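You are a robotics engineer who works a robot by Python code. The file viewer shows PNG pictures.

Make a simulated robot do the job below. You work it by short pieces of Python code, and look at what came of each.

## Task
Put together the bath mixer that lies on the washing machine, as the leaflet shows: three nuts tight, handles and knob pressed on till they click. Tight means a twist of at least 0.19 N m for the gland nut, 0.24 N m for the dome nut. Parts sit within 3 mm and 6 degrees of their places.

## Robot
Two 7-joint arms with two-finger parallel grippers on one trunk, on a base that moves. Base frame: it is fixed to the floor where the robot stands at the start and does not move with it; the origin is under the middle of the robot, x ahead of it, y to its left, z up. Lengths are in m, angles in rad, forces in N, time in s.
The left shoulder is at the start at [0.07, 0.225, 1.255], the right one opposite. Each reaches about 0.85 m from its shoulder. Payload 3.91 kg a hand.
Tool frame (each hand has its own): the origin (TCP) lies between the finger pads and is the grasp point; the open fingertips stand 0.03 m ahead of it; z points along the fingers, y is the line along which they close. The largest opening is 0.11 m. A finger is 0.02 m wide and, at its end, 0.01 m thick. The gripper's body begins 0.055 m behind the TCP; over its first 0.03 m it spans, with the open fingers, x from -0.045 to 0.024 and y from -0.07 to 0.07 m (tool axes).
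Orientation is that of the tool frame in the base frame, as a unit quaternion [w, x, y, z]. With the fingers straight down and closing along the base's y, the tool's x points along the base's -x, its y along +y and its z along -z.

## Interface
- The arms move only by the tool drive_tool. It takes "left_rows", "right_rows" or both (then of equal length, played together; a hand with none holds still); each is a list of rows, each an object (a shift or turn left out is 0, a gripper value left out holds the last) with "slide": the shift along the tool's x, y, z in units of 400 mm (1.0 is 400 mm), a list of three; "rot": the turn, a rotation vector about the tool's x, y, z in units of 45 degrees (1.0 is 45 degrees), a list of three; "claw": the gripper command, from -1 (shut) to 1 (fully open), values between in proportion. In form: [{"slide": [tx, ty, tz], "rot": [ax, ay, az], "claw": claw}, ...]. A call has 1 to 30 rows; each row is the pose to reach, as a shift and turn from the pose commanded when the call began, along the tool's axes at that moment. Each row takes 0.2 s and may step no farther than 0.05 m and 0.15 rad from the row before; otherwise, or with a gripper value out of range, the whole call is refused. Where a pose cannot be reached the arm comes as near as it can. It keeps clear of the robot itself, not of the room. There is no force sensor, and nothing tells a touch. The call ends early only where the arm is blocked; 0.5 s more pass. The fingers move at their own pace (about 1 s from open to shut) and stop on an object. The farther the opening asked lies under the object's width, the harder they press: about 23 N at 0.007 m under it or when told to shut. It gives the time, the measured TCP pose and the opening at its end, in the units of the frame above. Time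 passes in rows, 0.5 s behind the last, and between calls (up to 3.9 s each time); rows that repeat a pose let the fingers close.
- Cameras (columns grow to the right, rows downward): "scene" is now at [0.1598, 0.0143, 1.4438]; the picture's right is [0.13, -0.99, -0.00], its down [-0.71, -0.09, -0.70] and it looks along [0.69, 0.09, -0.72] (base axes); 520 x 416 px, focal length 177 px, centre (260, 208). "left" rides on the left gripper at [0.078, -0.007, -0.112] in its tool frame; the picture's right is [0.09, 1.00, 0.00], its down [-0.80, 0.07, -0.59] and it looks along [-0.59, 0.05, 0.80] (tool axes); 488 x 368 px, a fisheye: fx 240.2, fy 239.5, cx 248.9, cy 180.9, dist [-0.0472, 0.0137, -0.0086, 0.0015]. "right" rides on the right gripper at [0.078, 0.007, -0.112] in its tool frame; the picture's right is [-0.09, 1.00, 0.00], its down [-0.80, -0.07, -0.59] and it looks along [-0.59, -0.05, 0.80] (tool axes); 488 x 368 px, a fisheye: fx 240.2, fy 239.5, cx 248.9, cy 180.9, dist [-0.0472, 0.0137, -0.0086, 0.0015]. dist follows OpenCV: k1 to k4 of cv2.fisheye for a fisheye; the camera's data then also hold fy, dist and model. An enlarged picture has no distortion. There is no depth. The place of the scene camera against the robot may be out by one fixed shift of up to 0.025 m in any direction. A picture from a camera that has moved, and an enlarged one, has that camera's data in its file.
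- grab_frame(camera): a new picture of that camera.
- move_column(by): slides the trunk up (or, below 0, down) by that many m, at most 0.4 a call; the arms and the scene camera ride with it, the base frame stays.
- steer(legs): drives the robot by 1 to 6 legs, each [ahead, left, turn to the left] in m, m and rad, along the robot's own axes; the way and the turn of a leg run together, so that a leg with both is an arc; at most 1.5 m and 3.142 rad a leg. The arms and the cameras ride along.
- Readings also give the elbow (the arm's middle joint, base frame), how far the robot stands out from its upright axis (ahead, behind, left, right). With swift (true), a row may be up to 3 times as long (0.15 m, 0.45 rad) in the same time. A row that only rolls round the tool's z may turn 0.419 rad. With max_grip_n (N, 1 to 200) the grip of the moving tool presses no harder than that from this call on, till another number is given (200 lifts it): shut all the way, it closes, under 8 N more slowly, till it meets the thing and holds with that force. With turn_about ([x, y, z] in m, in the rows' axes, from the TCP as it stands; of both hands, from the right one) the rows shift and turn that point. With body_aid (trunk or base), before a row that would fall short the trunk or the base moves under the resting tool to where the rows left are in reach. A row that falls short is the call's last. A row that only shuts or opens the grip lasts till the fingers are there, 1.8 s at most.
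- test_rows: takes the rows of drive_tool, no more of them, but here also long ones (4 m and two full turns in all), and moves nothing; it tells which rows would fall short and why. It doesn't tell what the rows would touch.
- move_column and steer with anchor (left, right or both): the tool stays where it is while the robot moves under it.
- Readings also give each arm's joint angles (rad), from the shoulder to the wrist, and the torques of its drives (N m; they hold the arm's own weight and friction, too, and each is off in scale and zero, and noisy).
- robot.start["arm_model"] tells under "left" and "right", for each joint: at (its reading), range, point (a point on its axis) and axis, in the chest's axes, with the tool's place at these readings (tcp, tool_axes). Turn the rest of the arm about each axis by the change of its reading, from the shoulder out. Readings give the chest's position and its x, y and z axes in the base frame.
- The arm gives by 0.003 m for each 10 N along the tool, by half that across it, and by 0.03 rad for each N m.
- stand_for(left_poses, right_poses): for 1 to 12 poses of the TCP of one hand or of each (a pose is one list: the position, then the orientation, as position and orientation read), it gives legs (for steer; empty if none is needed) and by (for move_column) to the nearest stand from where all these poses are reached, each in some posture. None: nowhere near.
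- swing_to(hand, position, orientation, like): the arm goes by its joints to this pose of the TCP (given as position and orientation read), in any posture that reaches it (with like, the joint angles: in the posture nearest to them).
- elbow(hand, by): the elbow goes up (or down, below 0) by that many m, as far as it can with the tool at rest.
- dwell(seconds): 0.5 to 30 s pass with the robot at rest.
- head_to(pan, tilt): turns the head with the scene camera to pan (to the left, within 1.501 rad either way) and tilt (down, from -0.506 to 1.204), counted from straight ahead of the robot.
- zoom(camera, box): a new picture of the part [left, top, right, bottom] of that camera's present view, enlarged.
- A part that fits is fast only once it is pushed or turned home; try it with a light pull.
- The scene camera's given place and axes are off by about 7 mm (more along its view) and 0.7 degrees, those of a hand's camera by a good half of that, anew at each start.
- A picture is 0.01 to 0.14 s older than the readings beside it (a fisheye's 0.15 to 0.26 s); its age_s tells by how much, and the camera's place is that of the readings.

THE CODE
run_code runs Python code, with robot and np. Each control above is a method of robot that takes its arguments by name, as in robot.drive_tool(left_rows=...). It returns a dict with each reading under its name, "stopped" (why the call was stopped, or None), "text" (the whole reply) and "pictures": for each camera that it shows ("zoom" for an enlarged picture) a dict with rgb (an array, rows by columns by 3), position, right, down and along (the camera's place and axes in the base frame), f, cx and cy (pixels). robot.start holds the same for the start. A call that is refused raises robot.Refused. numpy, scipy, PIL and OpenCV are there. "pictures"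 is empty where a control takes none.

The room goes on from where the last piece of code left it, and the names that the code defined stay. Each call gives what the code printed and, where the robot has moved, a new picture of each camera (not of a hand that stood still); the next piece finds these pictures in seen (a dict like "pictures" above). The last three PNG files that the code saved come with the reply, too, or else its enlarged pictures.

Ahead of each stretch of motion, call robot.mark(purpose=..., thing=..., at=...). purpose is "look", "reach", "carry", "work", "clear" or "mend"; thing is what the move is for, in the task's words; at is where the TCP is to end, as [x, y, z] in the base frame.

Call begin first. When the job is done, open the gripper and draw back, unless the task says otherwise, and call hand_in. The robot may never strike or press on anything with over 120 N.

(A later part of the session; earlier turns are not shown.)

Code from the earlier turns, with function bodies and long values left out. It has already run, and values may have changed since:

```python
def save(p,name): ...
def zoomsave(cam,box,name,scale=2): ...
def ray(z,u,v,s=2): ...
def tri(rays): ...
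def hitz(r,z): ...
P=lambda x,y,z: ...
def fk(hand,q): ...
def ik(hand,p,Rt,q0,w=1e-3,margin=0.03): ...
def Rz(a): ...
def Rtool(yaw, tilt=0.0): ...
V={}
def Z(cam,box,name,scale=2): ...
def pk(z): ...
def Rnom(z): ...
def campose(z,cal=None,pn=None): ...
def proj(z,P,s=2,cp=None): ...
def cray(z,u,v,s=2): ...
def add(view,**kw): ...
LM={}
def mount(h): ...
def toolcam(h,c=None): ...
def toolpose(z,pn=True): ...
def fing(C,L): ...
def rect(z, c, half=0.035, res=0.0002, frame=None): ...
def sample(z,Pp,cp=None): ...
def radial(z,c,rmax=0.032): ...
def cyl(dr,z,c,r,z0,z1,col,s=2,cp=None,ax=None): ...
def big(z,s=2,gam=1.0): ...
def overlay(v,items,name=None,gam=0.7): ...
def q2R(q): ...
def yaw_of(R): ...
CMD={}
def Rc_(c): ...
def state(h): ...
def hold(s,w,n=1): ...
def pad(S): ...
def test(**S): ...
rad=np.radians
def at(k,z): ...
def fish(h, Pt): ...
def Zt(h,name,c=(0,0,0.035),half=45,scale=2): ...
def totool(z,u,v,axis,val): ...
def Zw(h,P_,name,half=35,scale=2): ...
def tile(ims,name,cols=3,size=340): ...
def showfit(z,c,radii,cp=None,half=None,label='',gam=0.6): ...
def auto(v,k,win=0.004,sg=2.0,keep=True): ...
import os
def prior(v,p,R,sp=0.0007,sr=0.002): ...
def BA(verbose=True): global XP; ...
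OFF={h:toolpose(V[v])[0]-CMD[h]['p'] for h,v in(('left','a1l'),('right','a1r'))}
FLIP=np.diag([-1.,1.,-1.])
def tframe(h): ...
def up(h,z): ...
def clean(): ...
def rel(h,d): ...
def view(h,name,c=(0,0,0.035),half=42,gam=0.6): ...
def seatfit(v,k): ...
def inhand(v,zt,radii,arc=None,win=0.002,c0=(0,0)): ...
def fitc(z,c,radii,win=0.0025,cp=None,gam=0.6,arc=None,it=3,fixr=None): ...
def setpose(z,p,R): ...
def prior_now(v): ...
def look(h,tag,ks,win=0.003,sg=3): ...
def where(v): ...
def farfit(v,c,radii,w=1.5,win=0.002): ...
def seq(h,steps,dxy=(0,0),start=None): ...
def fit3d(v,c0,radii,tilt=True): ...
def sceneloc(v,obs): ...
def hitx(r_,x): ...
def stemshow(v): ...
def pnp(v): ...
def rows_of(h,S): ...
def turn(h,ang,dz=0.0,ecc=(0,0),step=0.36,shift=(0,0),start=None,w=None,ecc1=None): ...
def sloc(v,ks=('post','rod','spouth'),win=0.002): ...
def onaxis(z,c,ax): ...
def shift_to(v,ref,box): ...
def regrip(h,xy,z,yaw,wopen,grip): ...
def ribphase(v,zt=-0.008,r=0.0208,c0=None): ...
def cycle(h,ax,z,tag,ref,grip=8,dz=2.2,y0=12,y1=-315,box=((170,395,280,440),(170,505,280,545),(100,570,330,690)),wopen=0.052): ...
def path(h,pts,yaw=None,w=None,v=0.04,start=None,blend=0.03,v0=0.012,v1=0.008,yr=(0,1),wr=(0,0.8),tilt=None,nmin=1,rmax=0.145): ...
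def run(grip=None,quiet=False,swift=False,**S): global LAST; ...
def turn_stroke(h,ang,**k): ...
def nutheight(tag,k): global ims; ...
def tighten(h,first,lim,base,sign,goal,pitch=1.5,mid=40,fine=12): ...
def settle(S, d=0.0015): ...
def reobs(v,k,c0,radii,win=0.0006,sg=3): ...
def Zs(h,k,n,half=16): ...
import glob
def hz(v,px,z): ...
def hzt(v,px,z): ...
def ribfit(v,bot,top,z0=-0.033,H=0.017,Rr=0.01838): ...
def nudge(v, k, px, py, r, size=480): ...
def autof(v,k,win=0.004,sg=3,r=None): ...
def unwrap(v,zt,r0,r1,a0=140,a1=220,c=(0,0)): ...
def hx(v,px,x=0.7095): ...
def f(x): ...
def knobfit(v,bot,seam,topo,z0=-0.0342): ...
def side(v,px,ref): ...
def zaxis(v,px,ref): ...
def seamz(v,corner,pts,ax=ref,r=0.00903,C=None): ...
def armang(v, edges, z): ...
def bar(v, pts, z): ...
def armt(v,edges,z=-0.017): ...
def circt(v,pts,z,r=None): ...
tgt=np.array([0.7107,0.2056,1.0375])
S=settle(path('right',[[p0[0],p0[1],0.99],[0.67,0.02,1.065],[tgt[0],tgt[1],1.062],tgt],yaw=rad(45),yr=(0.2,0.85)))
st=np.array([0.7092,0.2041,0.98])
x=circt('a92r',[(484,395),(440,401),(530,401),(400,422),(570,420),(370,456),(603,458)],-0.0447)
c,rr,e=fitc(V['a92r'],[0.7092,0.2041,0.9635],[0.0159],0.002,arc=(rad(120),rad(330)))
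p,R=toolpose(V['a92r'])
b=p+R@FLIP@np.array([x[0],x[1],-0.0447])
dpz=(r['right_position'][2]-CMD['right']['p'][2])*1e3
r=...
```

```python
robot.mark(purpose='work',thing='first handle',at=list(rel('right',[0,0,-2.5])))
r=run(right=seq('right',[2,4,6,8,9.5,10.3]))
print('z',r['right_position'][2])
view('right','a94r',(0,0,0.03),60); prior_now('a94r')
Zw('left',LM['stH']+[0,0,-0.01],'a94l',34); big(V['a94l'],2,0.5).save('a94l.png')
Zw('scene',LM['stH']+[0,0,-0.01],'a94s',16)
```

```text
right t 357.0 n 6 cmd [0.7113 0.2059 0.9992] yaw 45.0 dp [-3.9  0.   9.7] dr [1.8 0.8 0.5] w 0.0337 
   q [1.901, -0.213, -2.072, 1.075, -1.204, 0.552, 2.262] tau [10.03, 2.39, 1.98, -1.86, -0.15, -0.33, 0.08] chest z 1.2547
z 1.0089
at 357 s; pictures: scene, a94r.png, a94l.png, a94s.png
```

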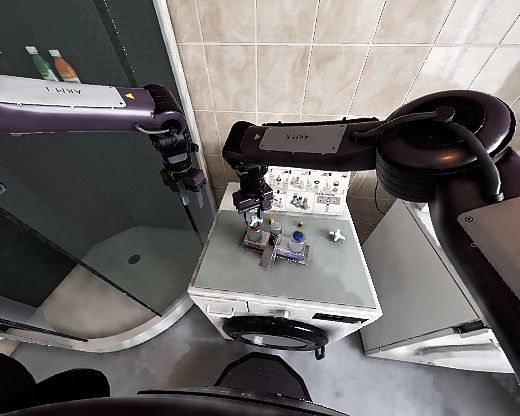

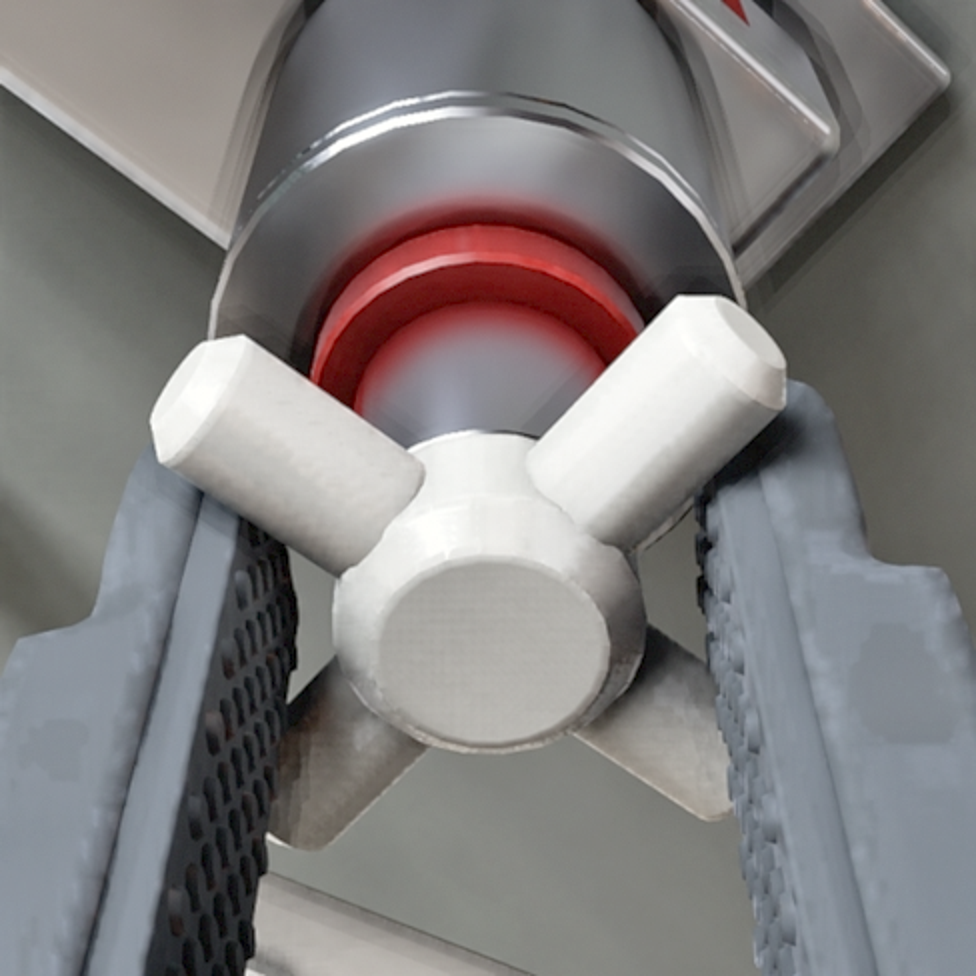

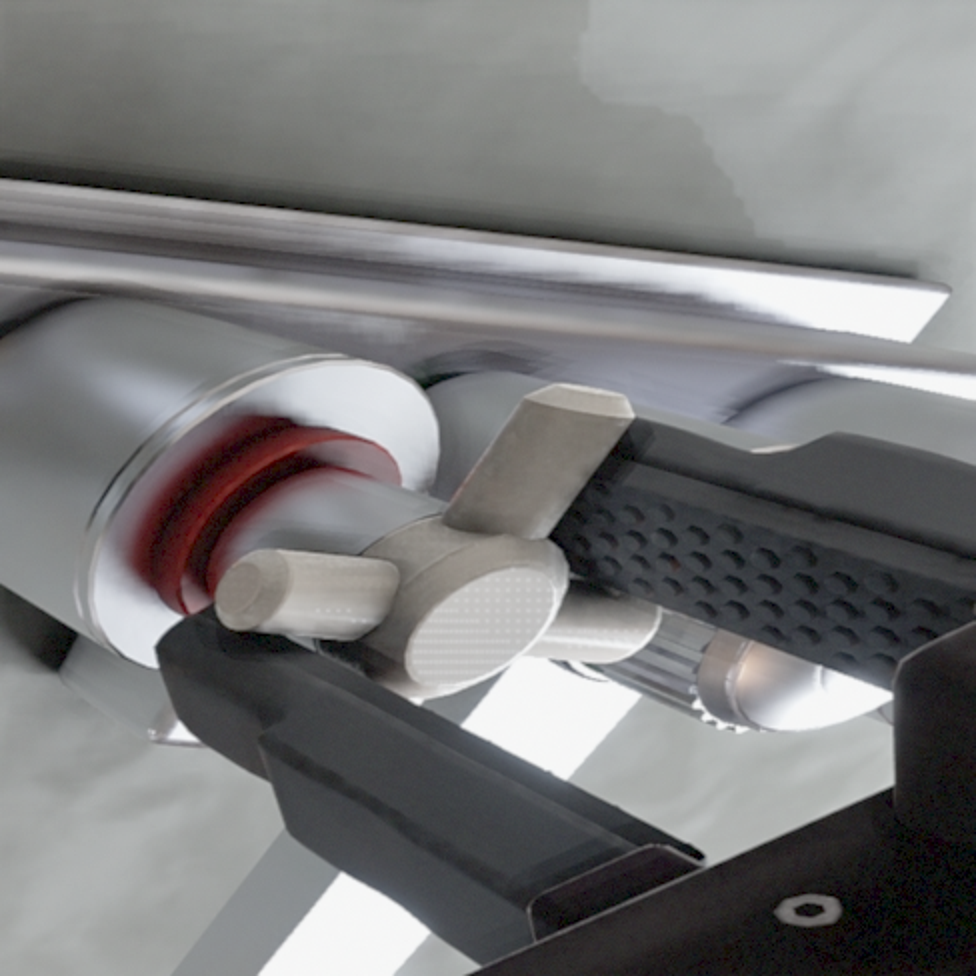

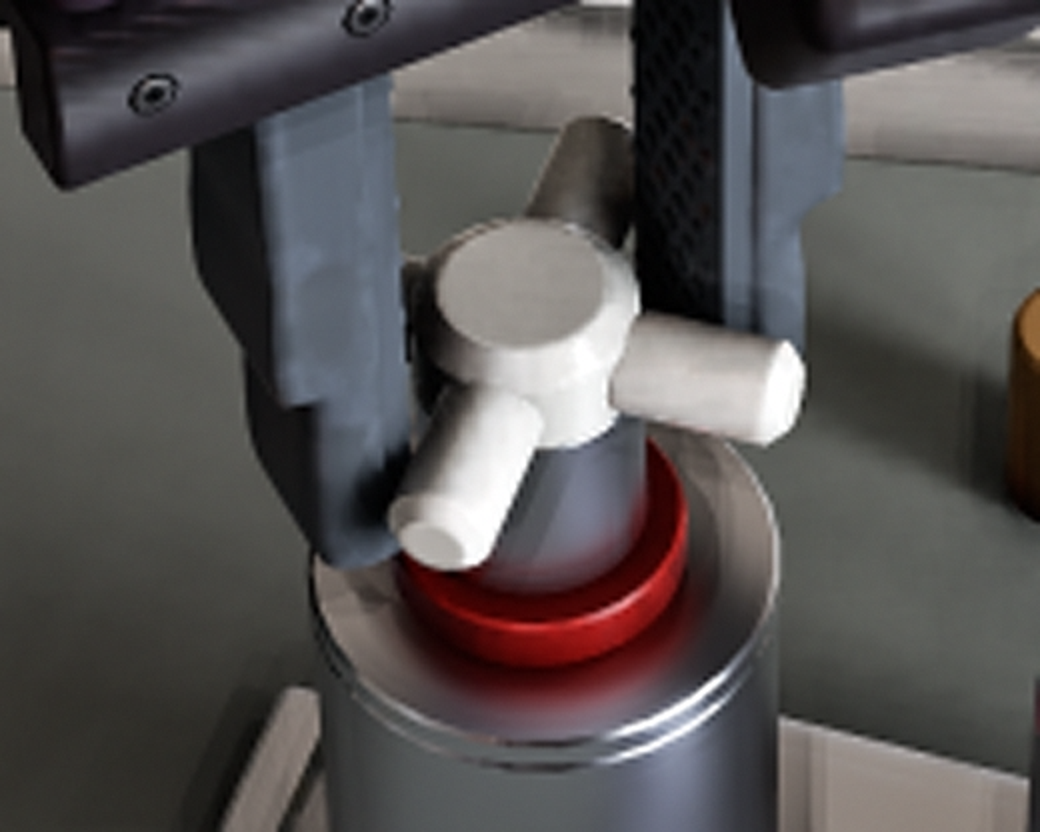

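```python
robot.mark(purpose='work',thing='first handle',at=list(rel('right',[0,0,8])))
r=run(right=seq('right',[-4,-7,-8.6,-9.5]))
print('z',r['right_position'][2])
view('right','a95r',(0,0,0.03),60); prior_now('a95r')
Zw('left',LM['stH']+[0,0,-0.01],'a95l',34); big(V['a95l'],2,0.5).save('a95l.png')
Zw('scene',LM['stH']+[0,0,-0.01],'a95s',16)
```

```text
right t 357.9 n 4 cmd [0.7113 0.2059 1.0087] yaw 45.0 dp [-4.  -0.1  0.5] dr [0. 0. 5.] w 0.0337 
   q [1.908, -0.206, -2.065, 1.091, -1.208, 0.543, 2.267] tau [19.72, 5.17, 6.0, -4.27, -0.64, 0.0, 0.15] chest z 1.2544
z 1.0092
at 358 s; pictures: scene, a95r.png, a95l.png, a95s.png
```

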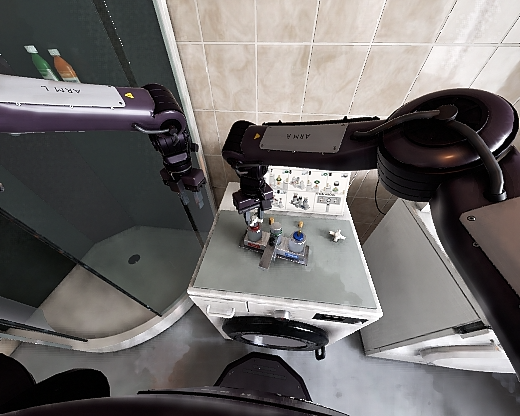

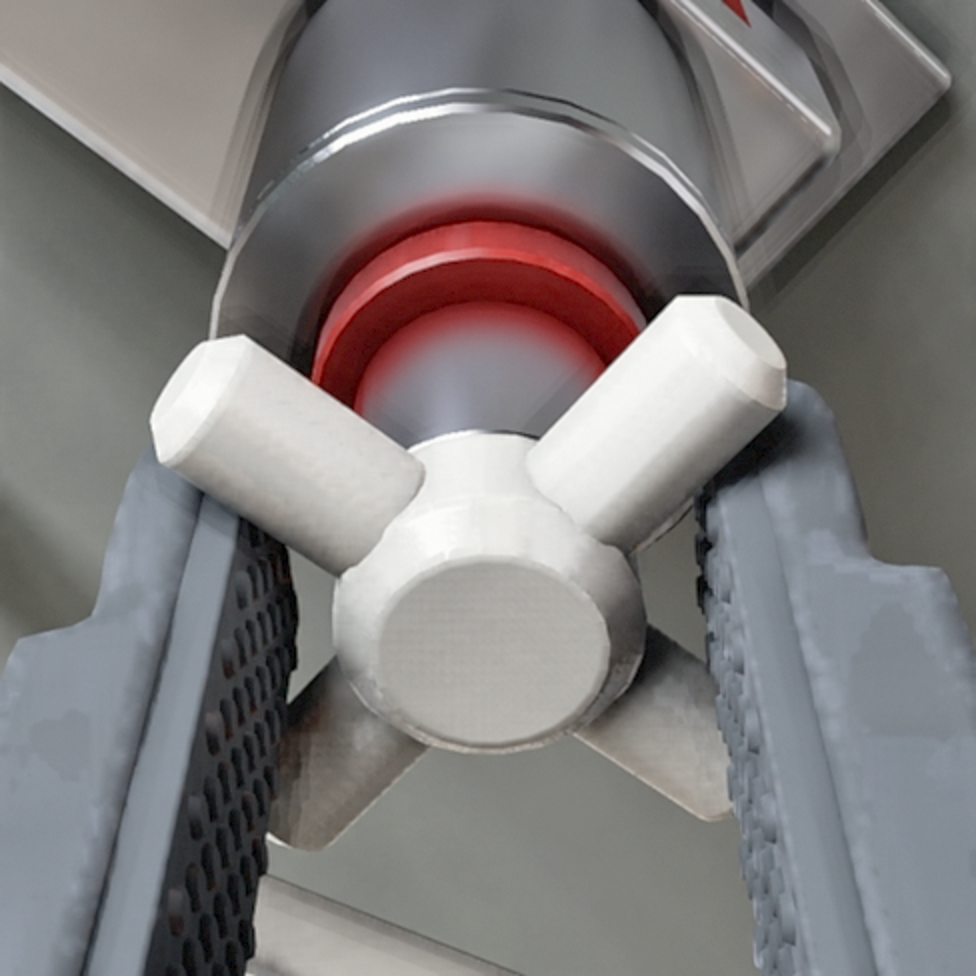

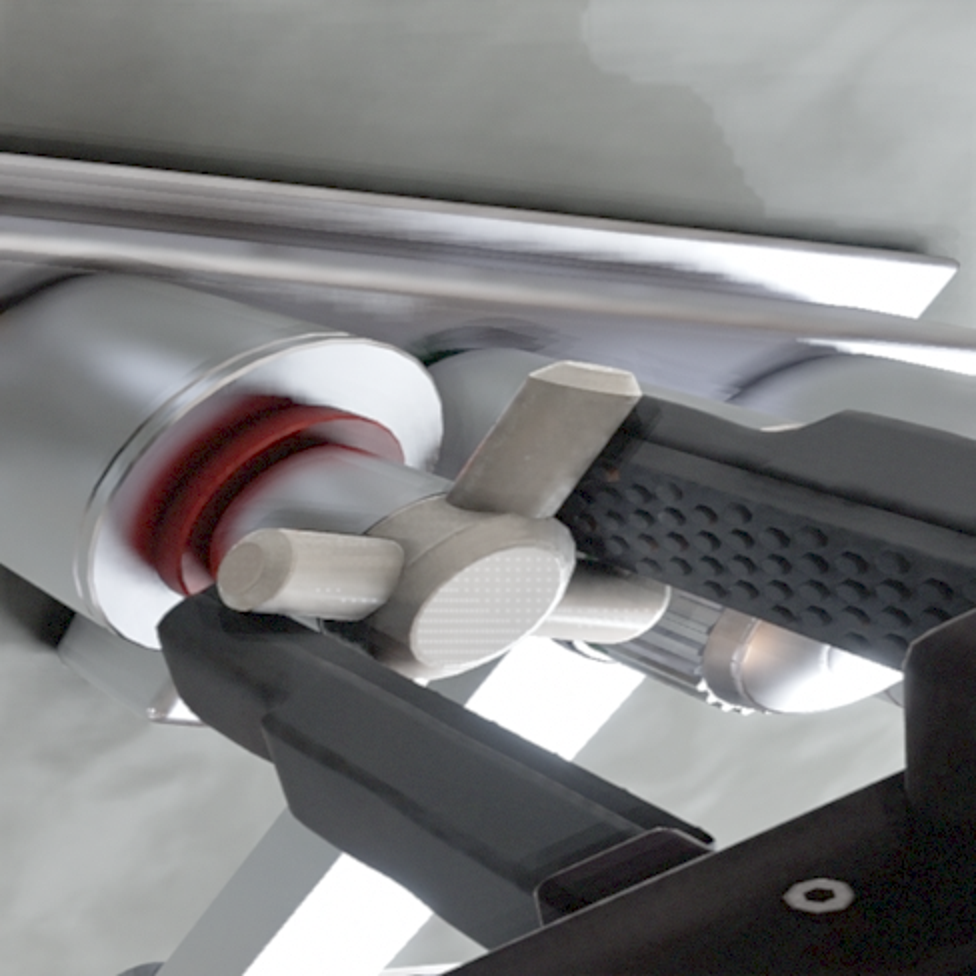

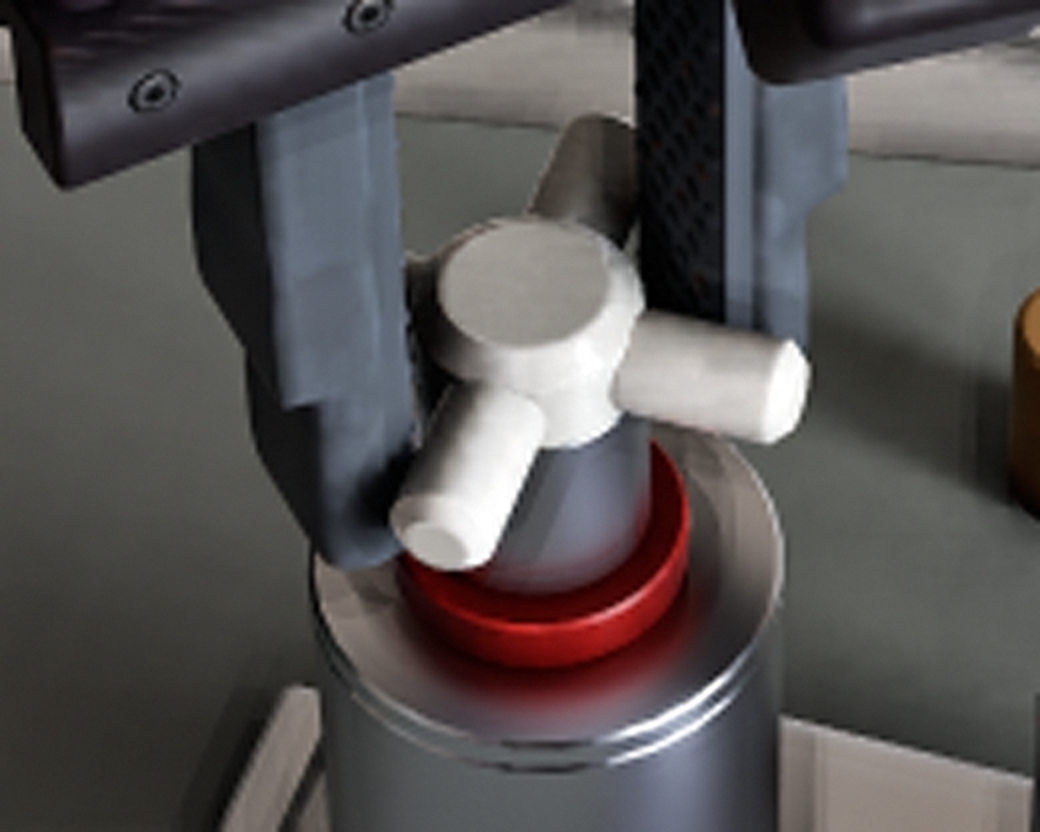

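```python
r=run(right=seq('right',[-0.5,-1.0]))
print('z',r['right_position'][2])
view('right','a96r',(0,0,0.03),60); prior_now('a96r')
Zw('scene',LM['stH']+[0,0,-0.01],'a96s',16)
for n in ['a93r','a93l','a93s','a94r','a94l','a94s','a95r','a95l','a95s']: os.remove(n+'.png')
```

```text
right t 358.4 n 2 cmd [0.7113 0.2059 1.0097] yaw 45.0 dp [-3.3 -1.   0.6] dr [-0.8  1.8  5. ] w 0.0337 
   q [1.906, -0.208, -2.065, 1.089, -1.21, 0.545, 2.267] tau [19.36, 4.41, 6.2, -4.78, -0.28, 0.03, 0.09] chest z 1.2546
z 1.0103
at 358 s; pictures: scene, a96r.png, a96s.png
```

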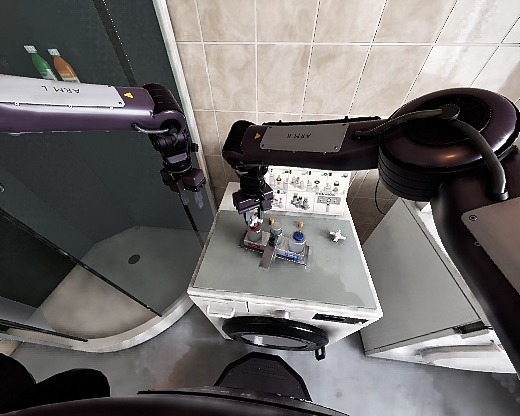

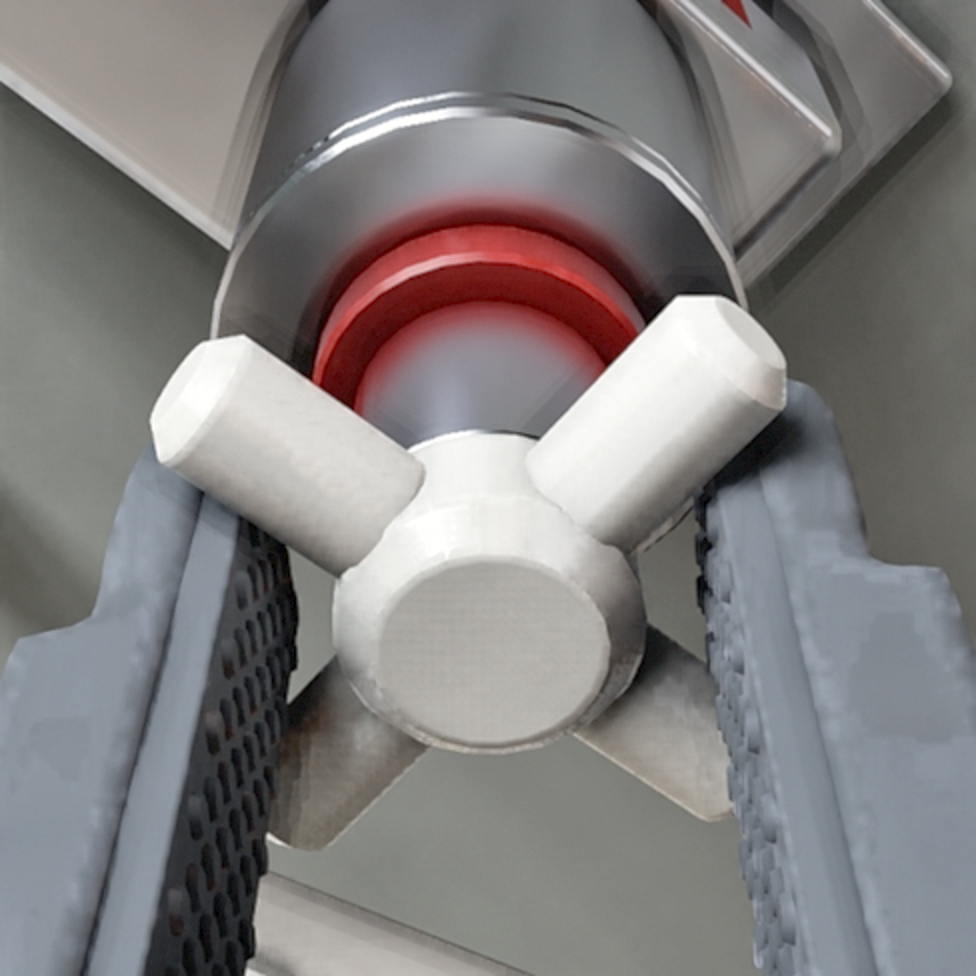

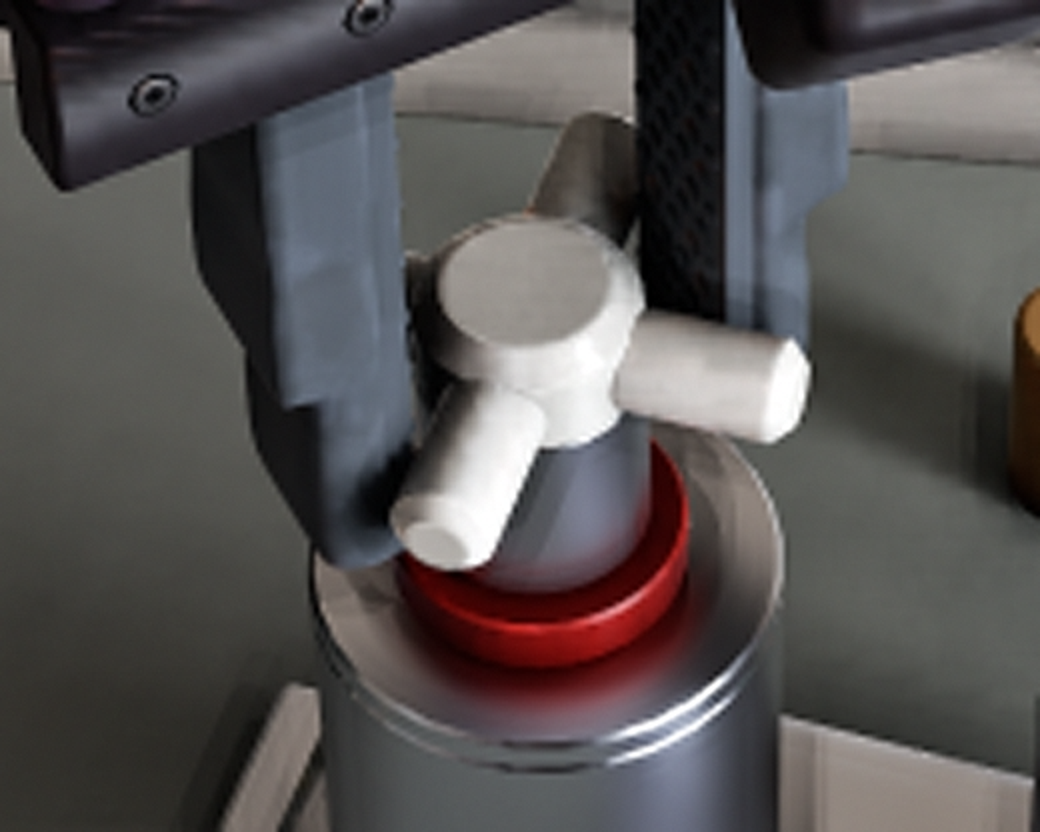

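```python
for n in glob.glob('*.png'): os.remove(n)
S=hold(seq('right',[2.0])[0],0.05); S+=hold(S[-1],0.05)
p0=CMD['right']['p']
tgt=np.array([LM['h2'][0],LM['h2'][1],0.932])-OFF['right']
S2=path('right',[[p0[0],p0[1],1.062],[0.775,0.03,1.05],[tgt[0],tgt[1],0.99],tgt],yaw=rad(32),w=0.060,start=S[-1],yr=(0.25,0.9),wr=(0.25,0.8),blend=0.022)
S=settle(S+S2); print(len(S)); test(right=S); print(np.round(np.array(S)[:,:5],3))
robot.mark(purpose='reach',thing='second handle',at=list(tgt))
r=run(right=S)
view('right','a97r',(0,0,0.04),75); prior_now('a97r')
Zw('scene',LM['stH']+[0,0,-0.01],'a97s',16)
```

```text
17
every row is in reach
[[ 0.711  0.206  1.008  0.785  0.05 ]
 [ 0.711  0.206  1.008  0.785  0.05 ]
 [ 0.711  0.206  1.019  0.785  0.05 ]
 [ 0.711  0.206  1.044  0.785  0.05 ]
 [ 0.721  0.179  1.06   0.785  0.05 ]
 [ 0.734  0.144  1.058  0.778  0.051]
 [ 0.747  0.109  1.055  0.758  0.052]
 [ 0.759  0.073  1.053  0.733  0.053]
 [ 0.772  0.038  1.05   0.704  0.055]
 [ 0.783  0.004  1.037  0.674  0.056]
 [ 0.793 -0.028  1.02   0.643  0.057]
 [ 0.804 -0.06   1.003  0.613  0.058]
 [ 0.811 -0.083  0.981  0.588  0.06 ]
 [ 0.812 -0.085  0.955  0.567  0.06 ]
 [ 0.812 -0.085  0.939  0.559  0.06 ]
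 [ 0.812 -0.085  0.933  0.559  0.06 ]
 [ 0.812 -0.085  0.931  0.559  0.06 ]]
right t 362.8 n 17 cmd [ 0.8117 -0.0853  0.9311] yaw 32.0 dp [-2.5 -1.3  1.4] dr [1.9 0.6 0.8] w 0.0597 
   q [1.792, 0.506, -2.164, 1.318, -1.14, 0.302, 2.004] tau [19.2, 0.03, 7.15, -3.02, -0.1, -0.09, 0.11] chest z 1.2555
at 363 s; pictures: scene, right, a97r.png, a97s.png
```

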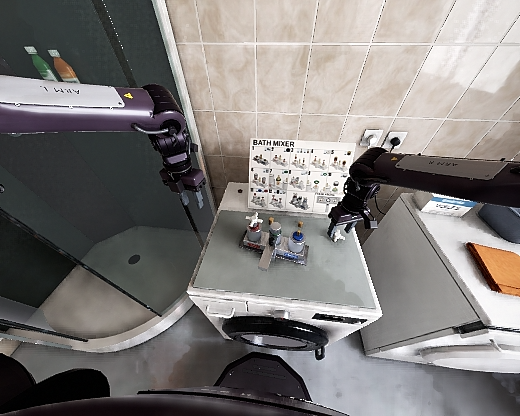

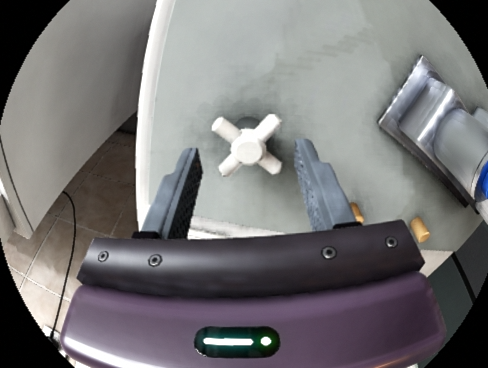

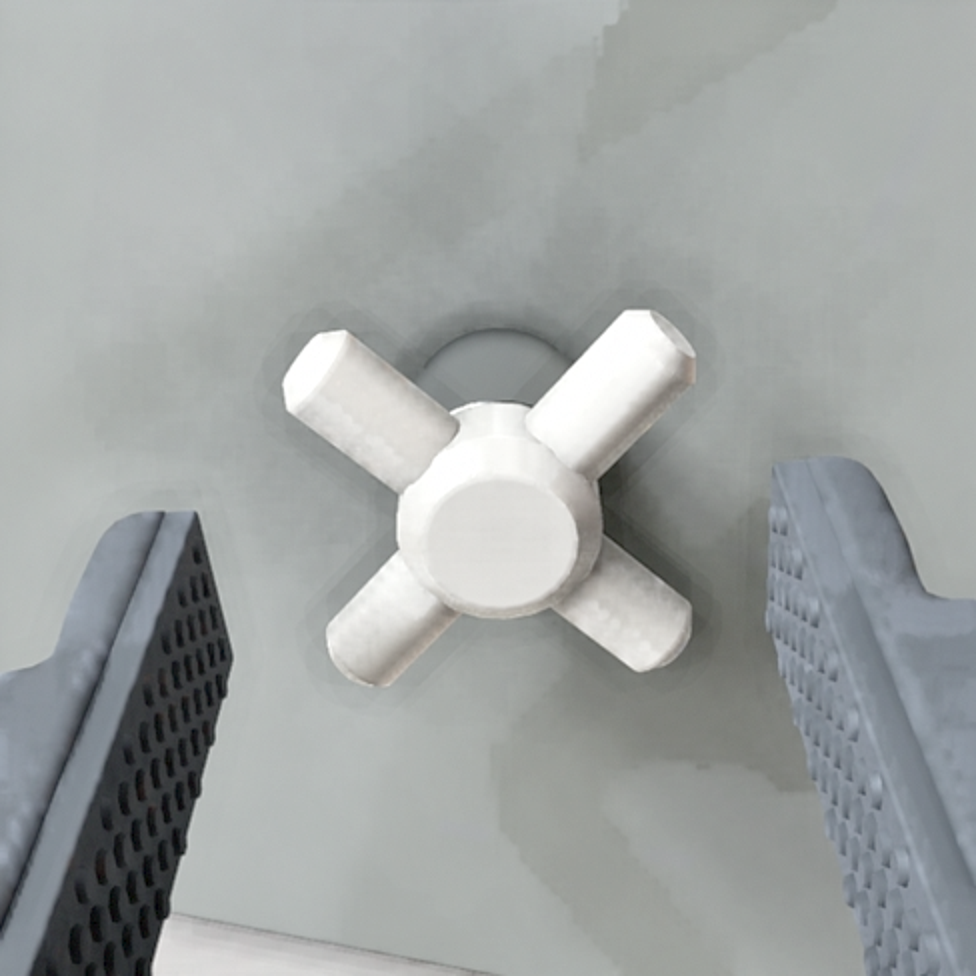

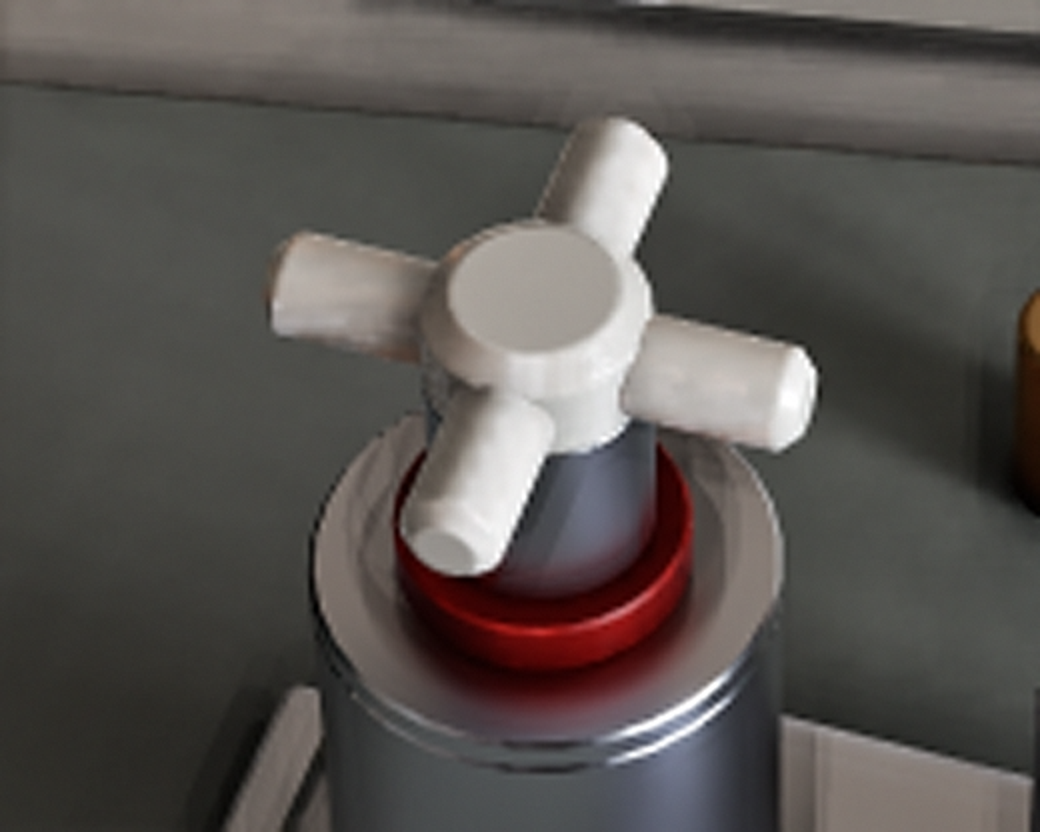

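```python
for n in glob.glob('*.png'): os.remove(n)
a=bar('a97r',[((346,331),(690,604)),((289,412),(640,672)),((622,311),(327,628)),((695,381),(391,684))],0.8875); print(a, np.degrees(np.arctan2(*toolpose(V['a97r'])[1][[1,0],1])))
yw=a.mean()-45; print(yw); assert abs(yw-32)<4
dz=(CMD['right']['p'][2]-0.9036)*1e3; d=(0.4,1.3)
robot.mark(purpose='reach',thing='second handle',at=list(rel('right',[d[0],d[1],-dz])))
S=path('right',[rel('right',[d[0],d[1],-6]),rel('right',[d[0],d[1],-dz])],yaw=rad(yw),w=0.050,v=0.02,v0=0.008,v1=0.004,yr=(0,0.5))
S+=hold(S[-1],0.0,2)
r=run(grip=14,right=S)
view('right','a98r',(0,0,0.02),75); prior_now('a98r')
```

```text
[75.8 76.1 76.4 76.1] 122.0
31.099999999999994
right t 365.2 n 6 cmd [ 0.8121 -0.084   0.9036] yaw 31.1 dp [-2.2 -1.2  1.8] dr [-1.9 -0.5 -2.4] w 0.0342 
   q [1.728, 0.485, -2.164, 1.272, -1.107, 0.278, 2.012] tau [18.52, 0.1, 6.87, -2.52, 0.27, -0.22, 0.09] chest z 1.2555
at 365 s; pictures: scene, right, a98r.png
```

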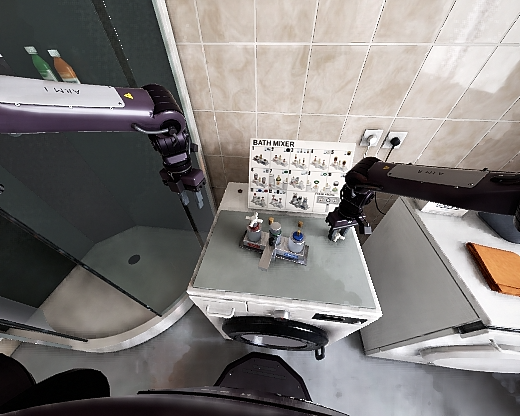

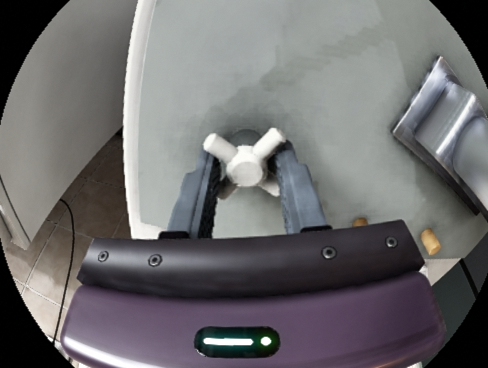

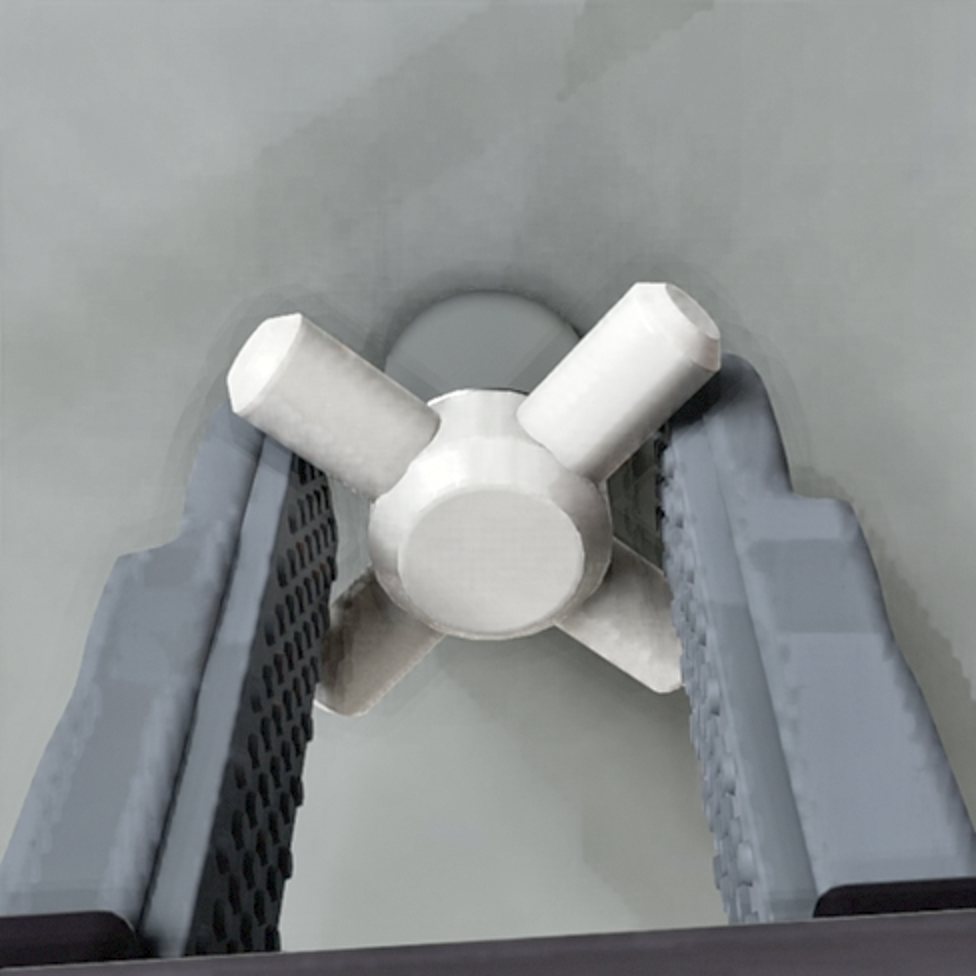

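```python
p0=CMD['right']['p']
tgt=np.array([0.7114,0.0560,1.0375])
S=settle(path('right',[[p0[0],p0[1],0.995],[0.765,-0.02,1.06],[tgt[0],tgt[1],1.06],tgt],yaw=rad(45),yr=(0.2,0.85)))
print(np.round(np.array(S)[:,:3],3)); test(right=S)
robot.mark(purpose='carry',thing='second handle',at=list(tgt))
r=run(right=S)
view('right','a99r',(0,0,0.045),60); prior_now('a99r')
Zw('scene',LM['stC']+[0,0,0.005],'a99s',20)
Zw('left',LM['stC']+[0,0,0.005],'a99l',26); big(V['a99l'],2,0.5).save('a99l.png')
```

```text
[[ 0.812 -0.084  0.914]
 [ 0.812 -0.084  0.938]
 [ 0.812 -0.084  0.974]
 [ 0.803 -0.072  1.006]
 [ 0.787 -0.05   1.029]
 [ 0.77  -0.027  1.051]
 [ 0.75   0.001  1.06 ]
 [ 0.731  0.028  1.06 ]
 [ 0.718  0.047  1.056]
 [ 0.712  0.055  1.045]
 [ 0.712  0.056  1.039]
 [ 0.711  0.056  1.038]]
every row is in reach
right t 368.4 n 12 cmd [0.7114 0.056  1.0375] yaw 45.0 dp [-1.5 -2.1  1.3] dr [-0.8  1.8  2.3] w 0.0342 
   q [2.049, 0.293, -2.056, 1.62, -1.21, 0.436, 2.25] tau [17.42, 2.65, 7.68, -4.05, 0.01, -0.23, 0.09] chest z 1.2553
at 368 s; pictures: scene, right, a99r.png, a99s.png, a99l.png
```

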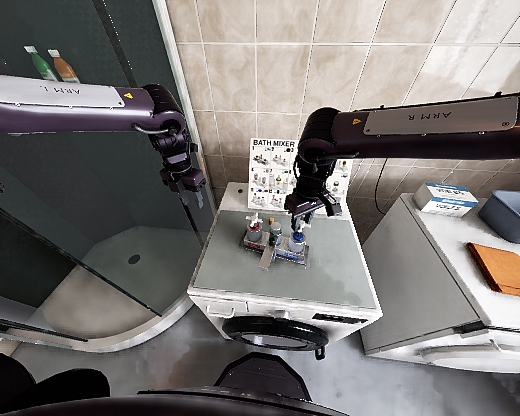

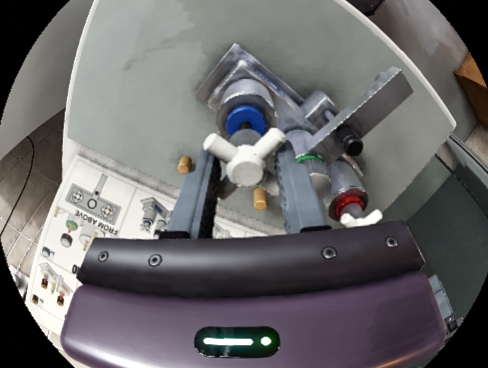

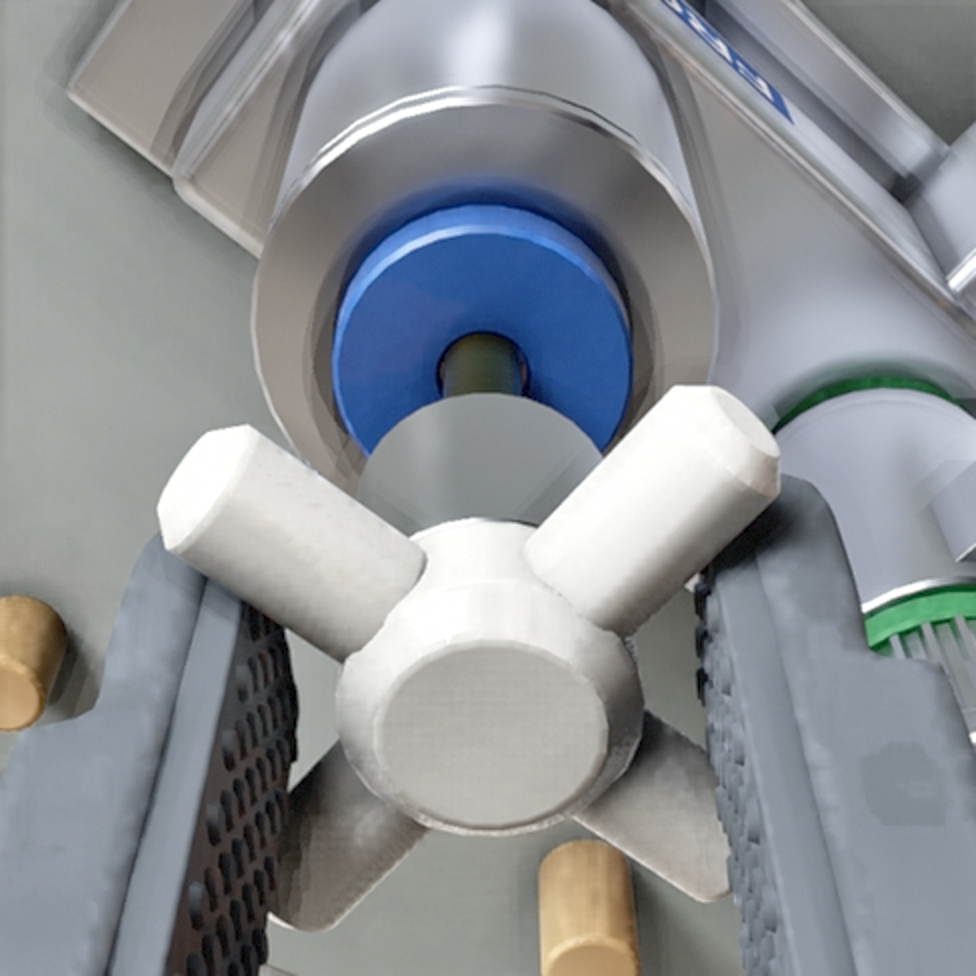

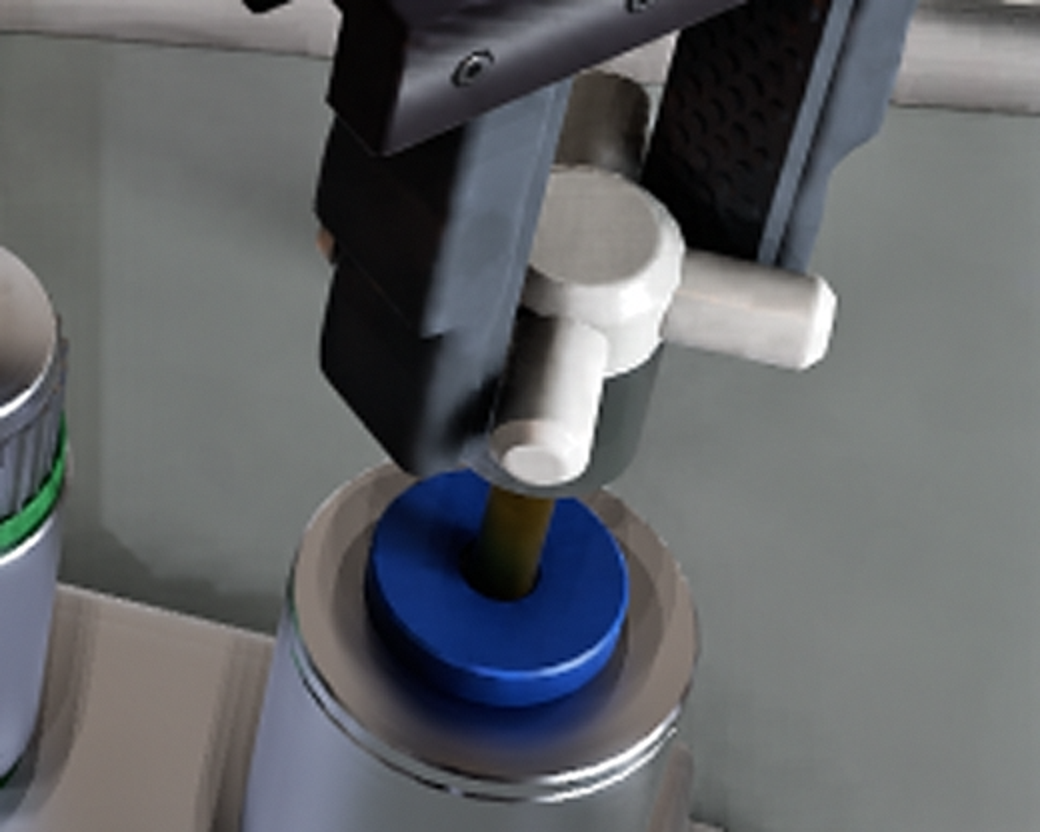

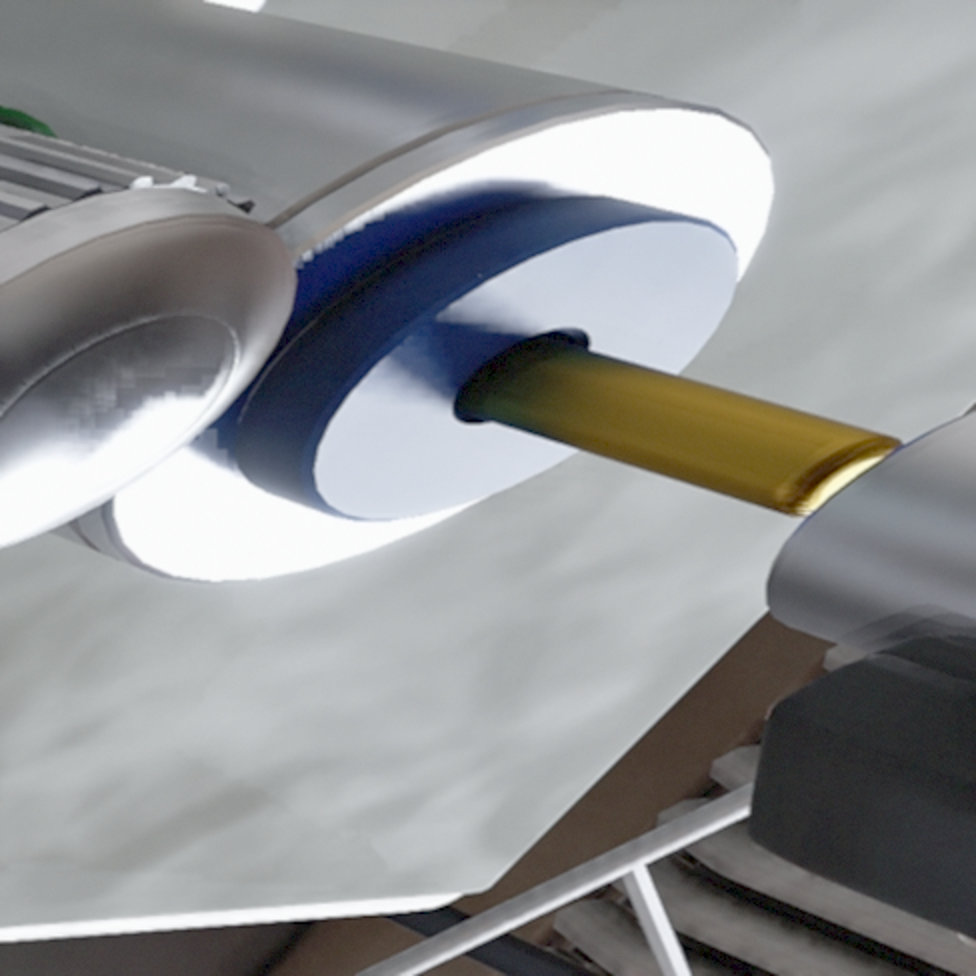

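```python
st=np.array([0.7095,0.0546,0.98])
print('left: stem',[round(side('a99l',p,st)[0],2) for p in [(590,349),(885,436),(500,424),(785,513)]],'base edge',[round(side('a99l',p,st)[0],2) for p in [(785,624),(810,636)]],side('a99l',(785,624),st)[1])
print('scene: stem',[round(side('a99s',p,st)[0],2) for p in [(489,495),(553,505),(475,560),(540,570)]],'base edge',round(side('a99s',(641,440),st)[0],2),'top',side('a99s',(589,226),st))
ims=[]; inhand('a99r',-0.0093,[0.0089])
x=circt('a99r',[(484,393),(440,400),(530,399),(400,421),(570,418),(370,455),(603,456)],-0.0447)
c,rr,e=fitc(V['a99r'],[0.7095,0.0546,0.9635],[0.0159],0.002,arc=(rad(120),rad(330))); p,R=toolpose(V['a99r']); b=p+R@FLIP@np.array([x[0],x[1],-0.0447]); print(c,b,(b-c)*1e3)
print('right: stem',[round(side('a99r',p_,b)[0],2) for p_ in [(443,390),(523,390)]],side('a99r',(483,390),b))
```

```text
left: stem [np.float64(2.71), np.float64(2.57), np.float64(-5.18), np.float64(-5.07)] base edge [np.float64(-12.99), np.float64(-13.23)] [ 0.9835 -0.1807]
scene: stem [np.float64(3.12), np.float64(-4.5), np.float64(2.87), np.float64(-5.0)] base edge -12.35 top (np.float64(-0.4325000749486262), array([0.0427, 0.9991]))
in hand [-0.2559  0.1991 -9.3   ] [17.8027] 0.06
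circle [-0.35 -0.15 12.09] [-0.05 -0.01  0.    0.02  0.08  0.01 -0.05]
[0.7101 0.0541 0.9635] [0.7095 0.0541 0.9939] [-0.5298 -0.0327 30.36  ]
right: stem [np.float64(-4.63), np.float64(3.69)] (np.float64(-0.47289216853913607), array([-0.6283,  0.7779]))
at 368 s; pictures: none, as the robot has not moved
```

```python
for n in glob.glob('*.png'): os.remove(n)
robot.mark(purpose='carry',thing='second handle',at=list(rel('right',[-0.25,-0.55,-28])))
r=run(grip=200,right=seq('right',[2,5,8,11],(-0.25,-0.55)))
dpz=(r['right_position'][2]-CMD['right']['p'][2])*1e3
if dpz<2.8 and r['right_joint torques'][0]>16:
    robot.mark(purpose='work',thing='second handle',at=list(rel('right',[0,0,-19])))
    r=run(right=seq('right',[4,9,13.5,17,20,23,25.5,26.8,27.3]))
print('z',r['right_position'][2])
view('right','b1r',(0,0,0.03),60); prior_now('b1r')
Zw('scene',LM['stC']+[0,0,-0.01],'b1s',16)
Zw('left',LM['stC']+[0,0,-0.015],'b1l',26); big(V['b1l'],2,0.5).save('b1l.png')
```

```text
right t 369.5 n 4 cmd [0.7112 0.0554 1.0265] yaw 45.0 dp [-2.4 -1.1  0.9] dr [-0.8  1.8  2.3] w 0.0336 
   q [2.026, 0.295, -2.063, 1.625, -1.197, 0.414, 2.253] tau [17.95, 2.82, 7.32, -3.41, -0.04, -0.25, 0.11] chest z 1.2553
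right t 371.4 n 9 cmd [0.7112 0.0554 0.9992] yaw 45.0 dp [-1.8  0.6 11. ] dr [ 4.5 -0.3  3.1] w 0.0335 
   q [1.983, 0.29, -2.07, 1.609, -1.173, 0.379, 2.251] tau [9.56, 0.4, 2.55, -1.89, 0.0, -0.54, 0.09] chest z 1.2551
z 1.0102
at 371 s; pictures: scene, right, b1r.png, b1s.png, b1l.png
```

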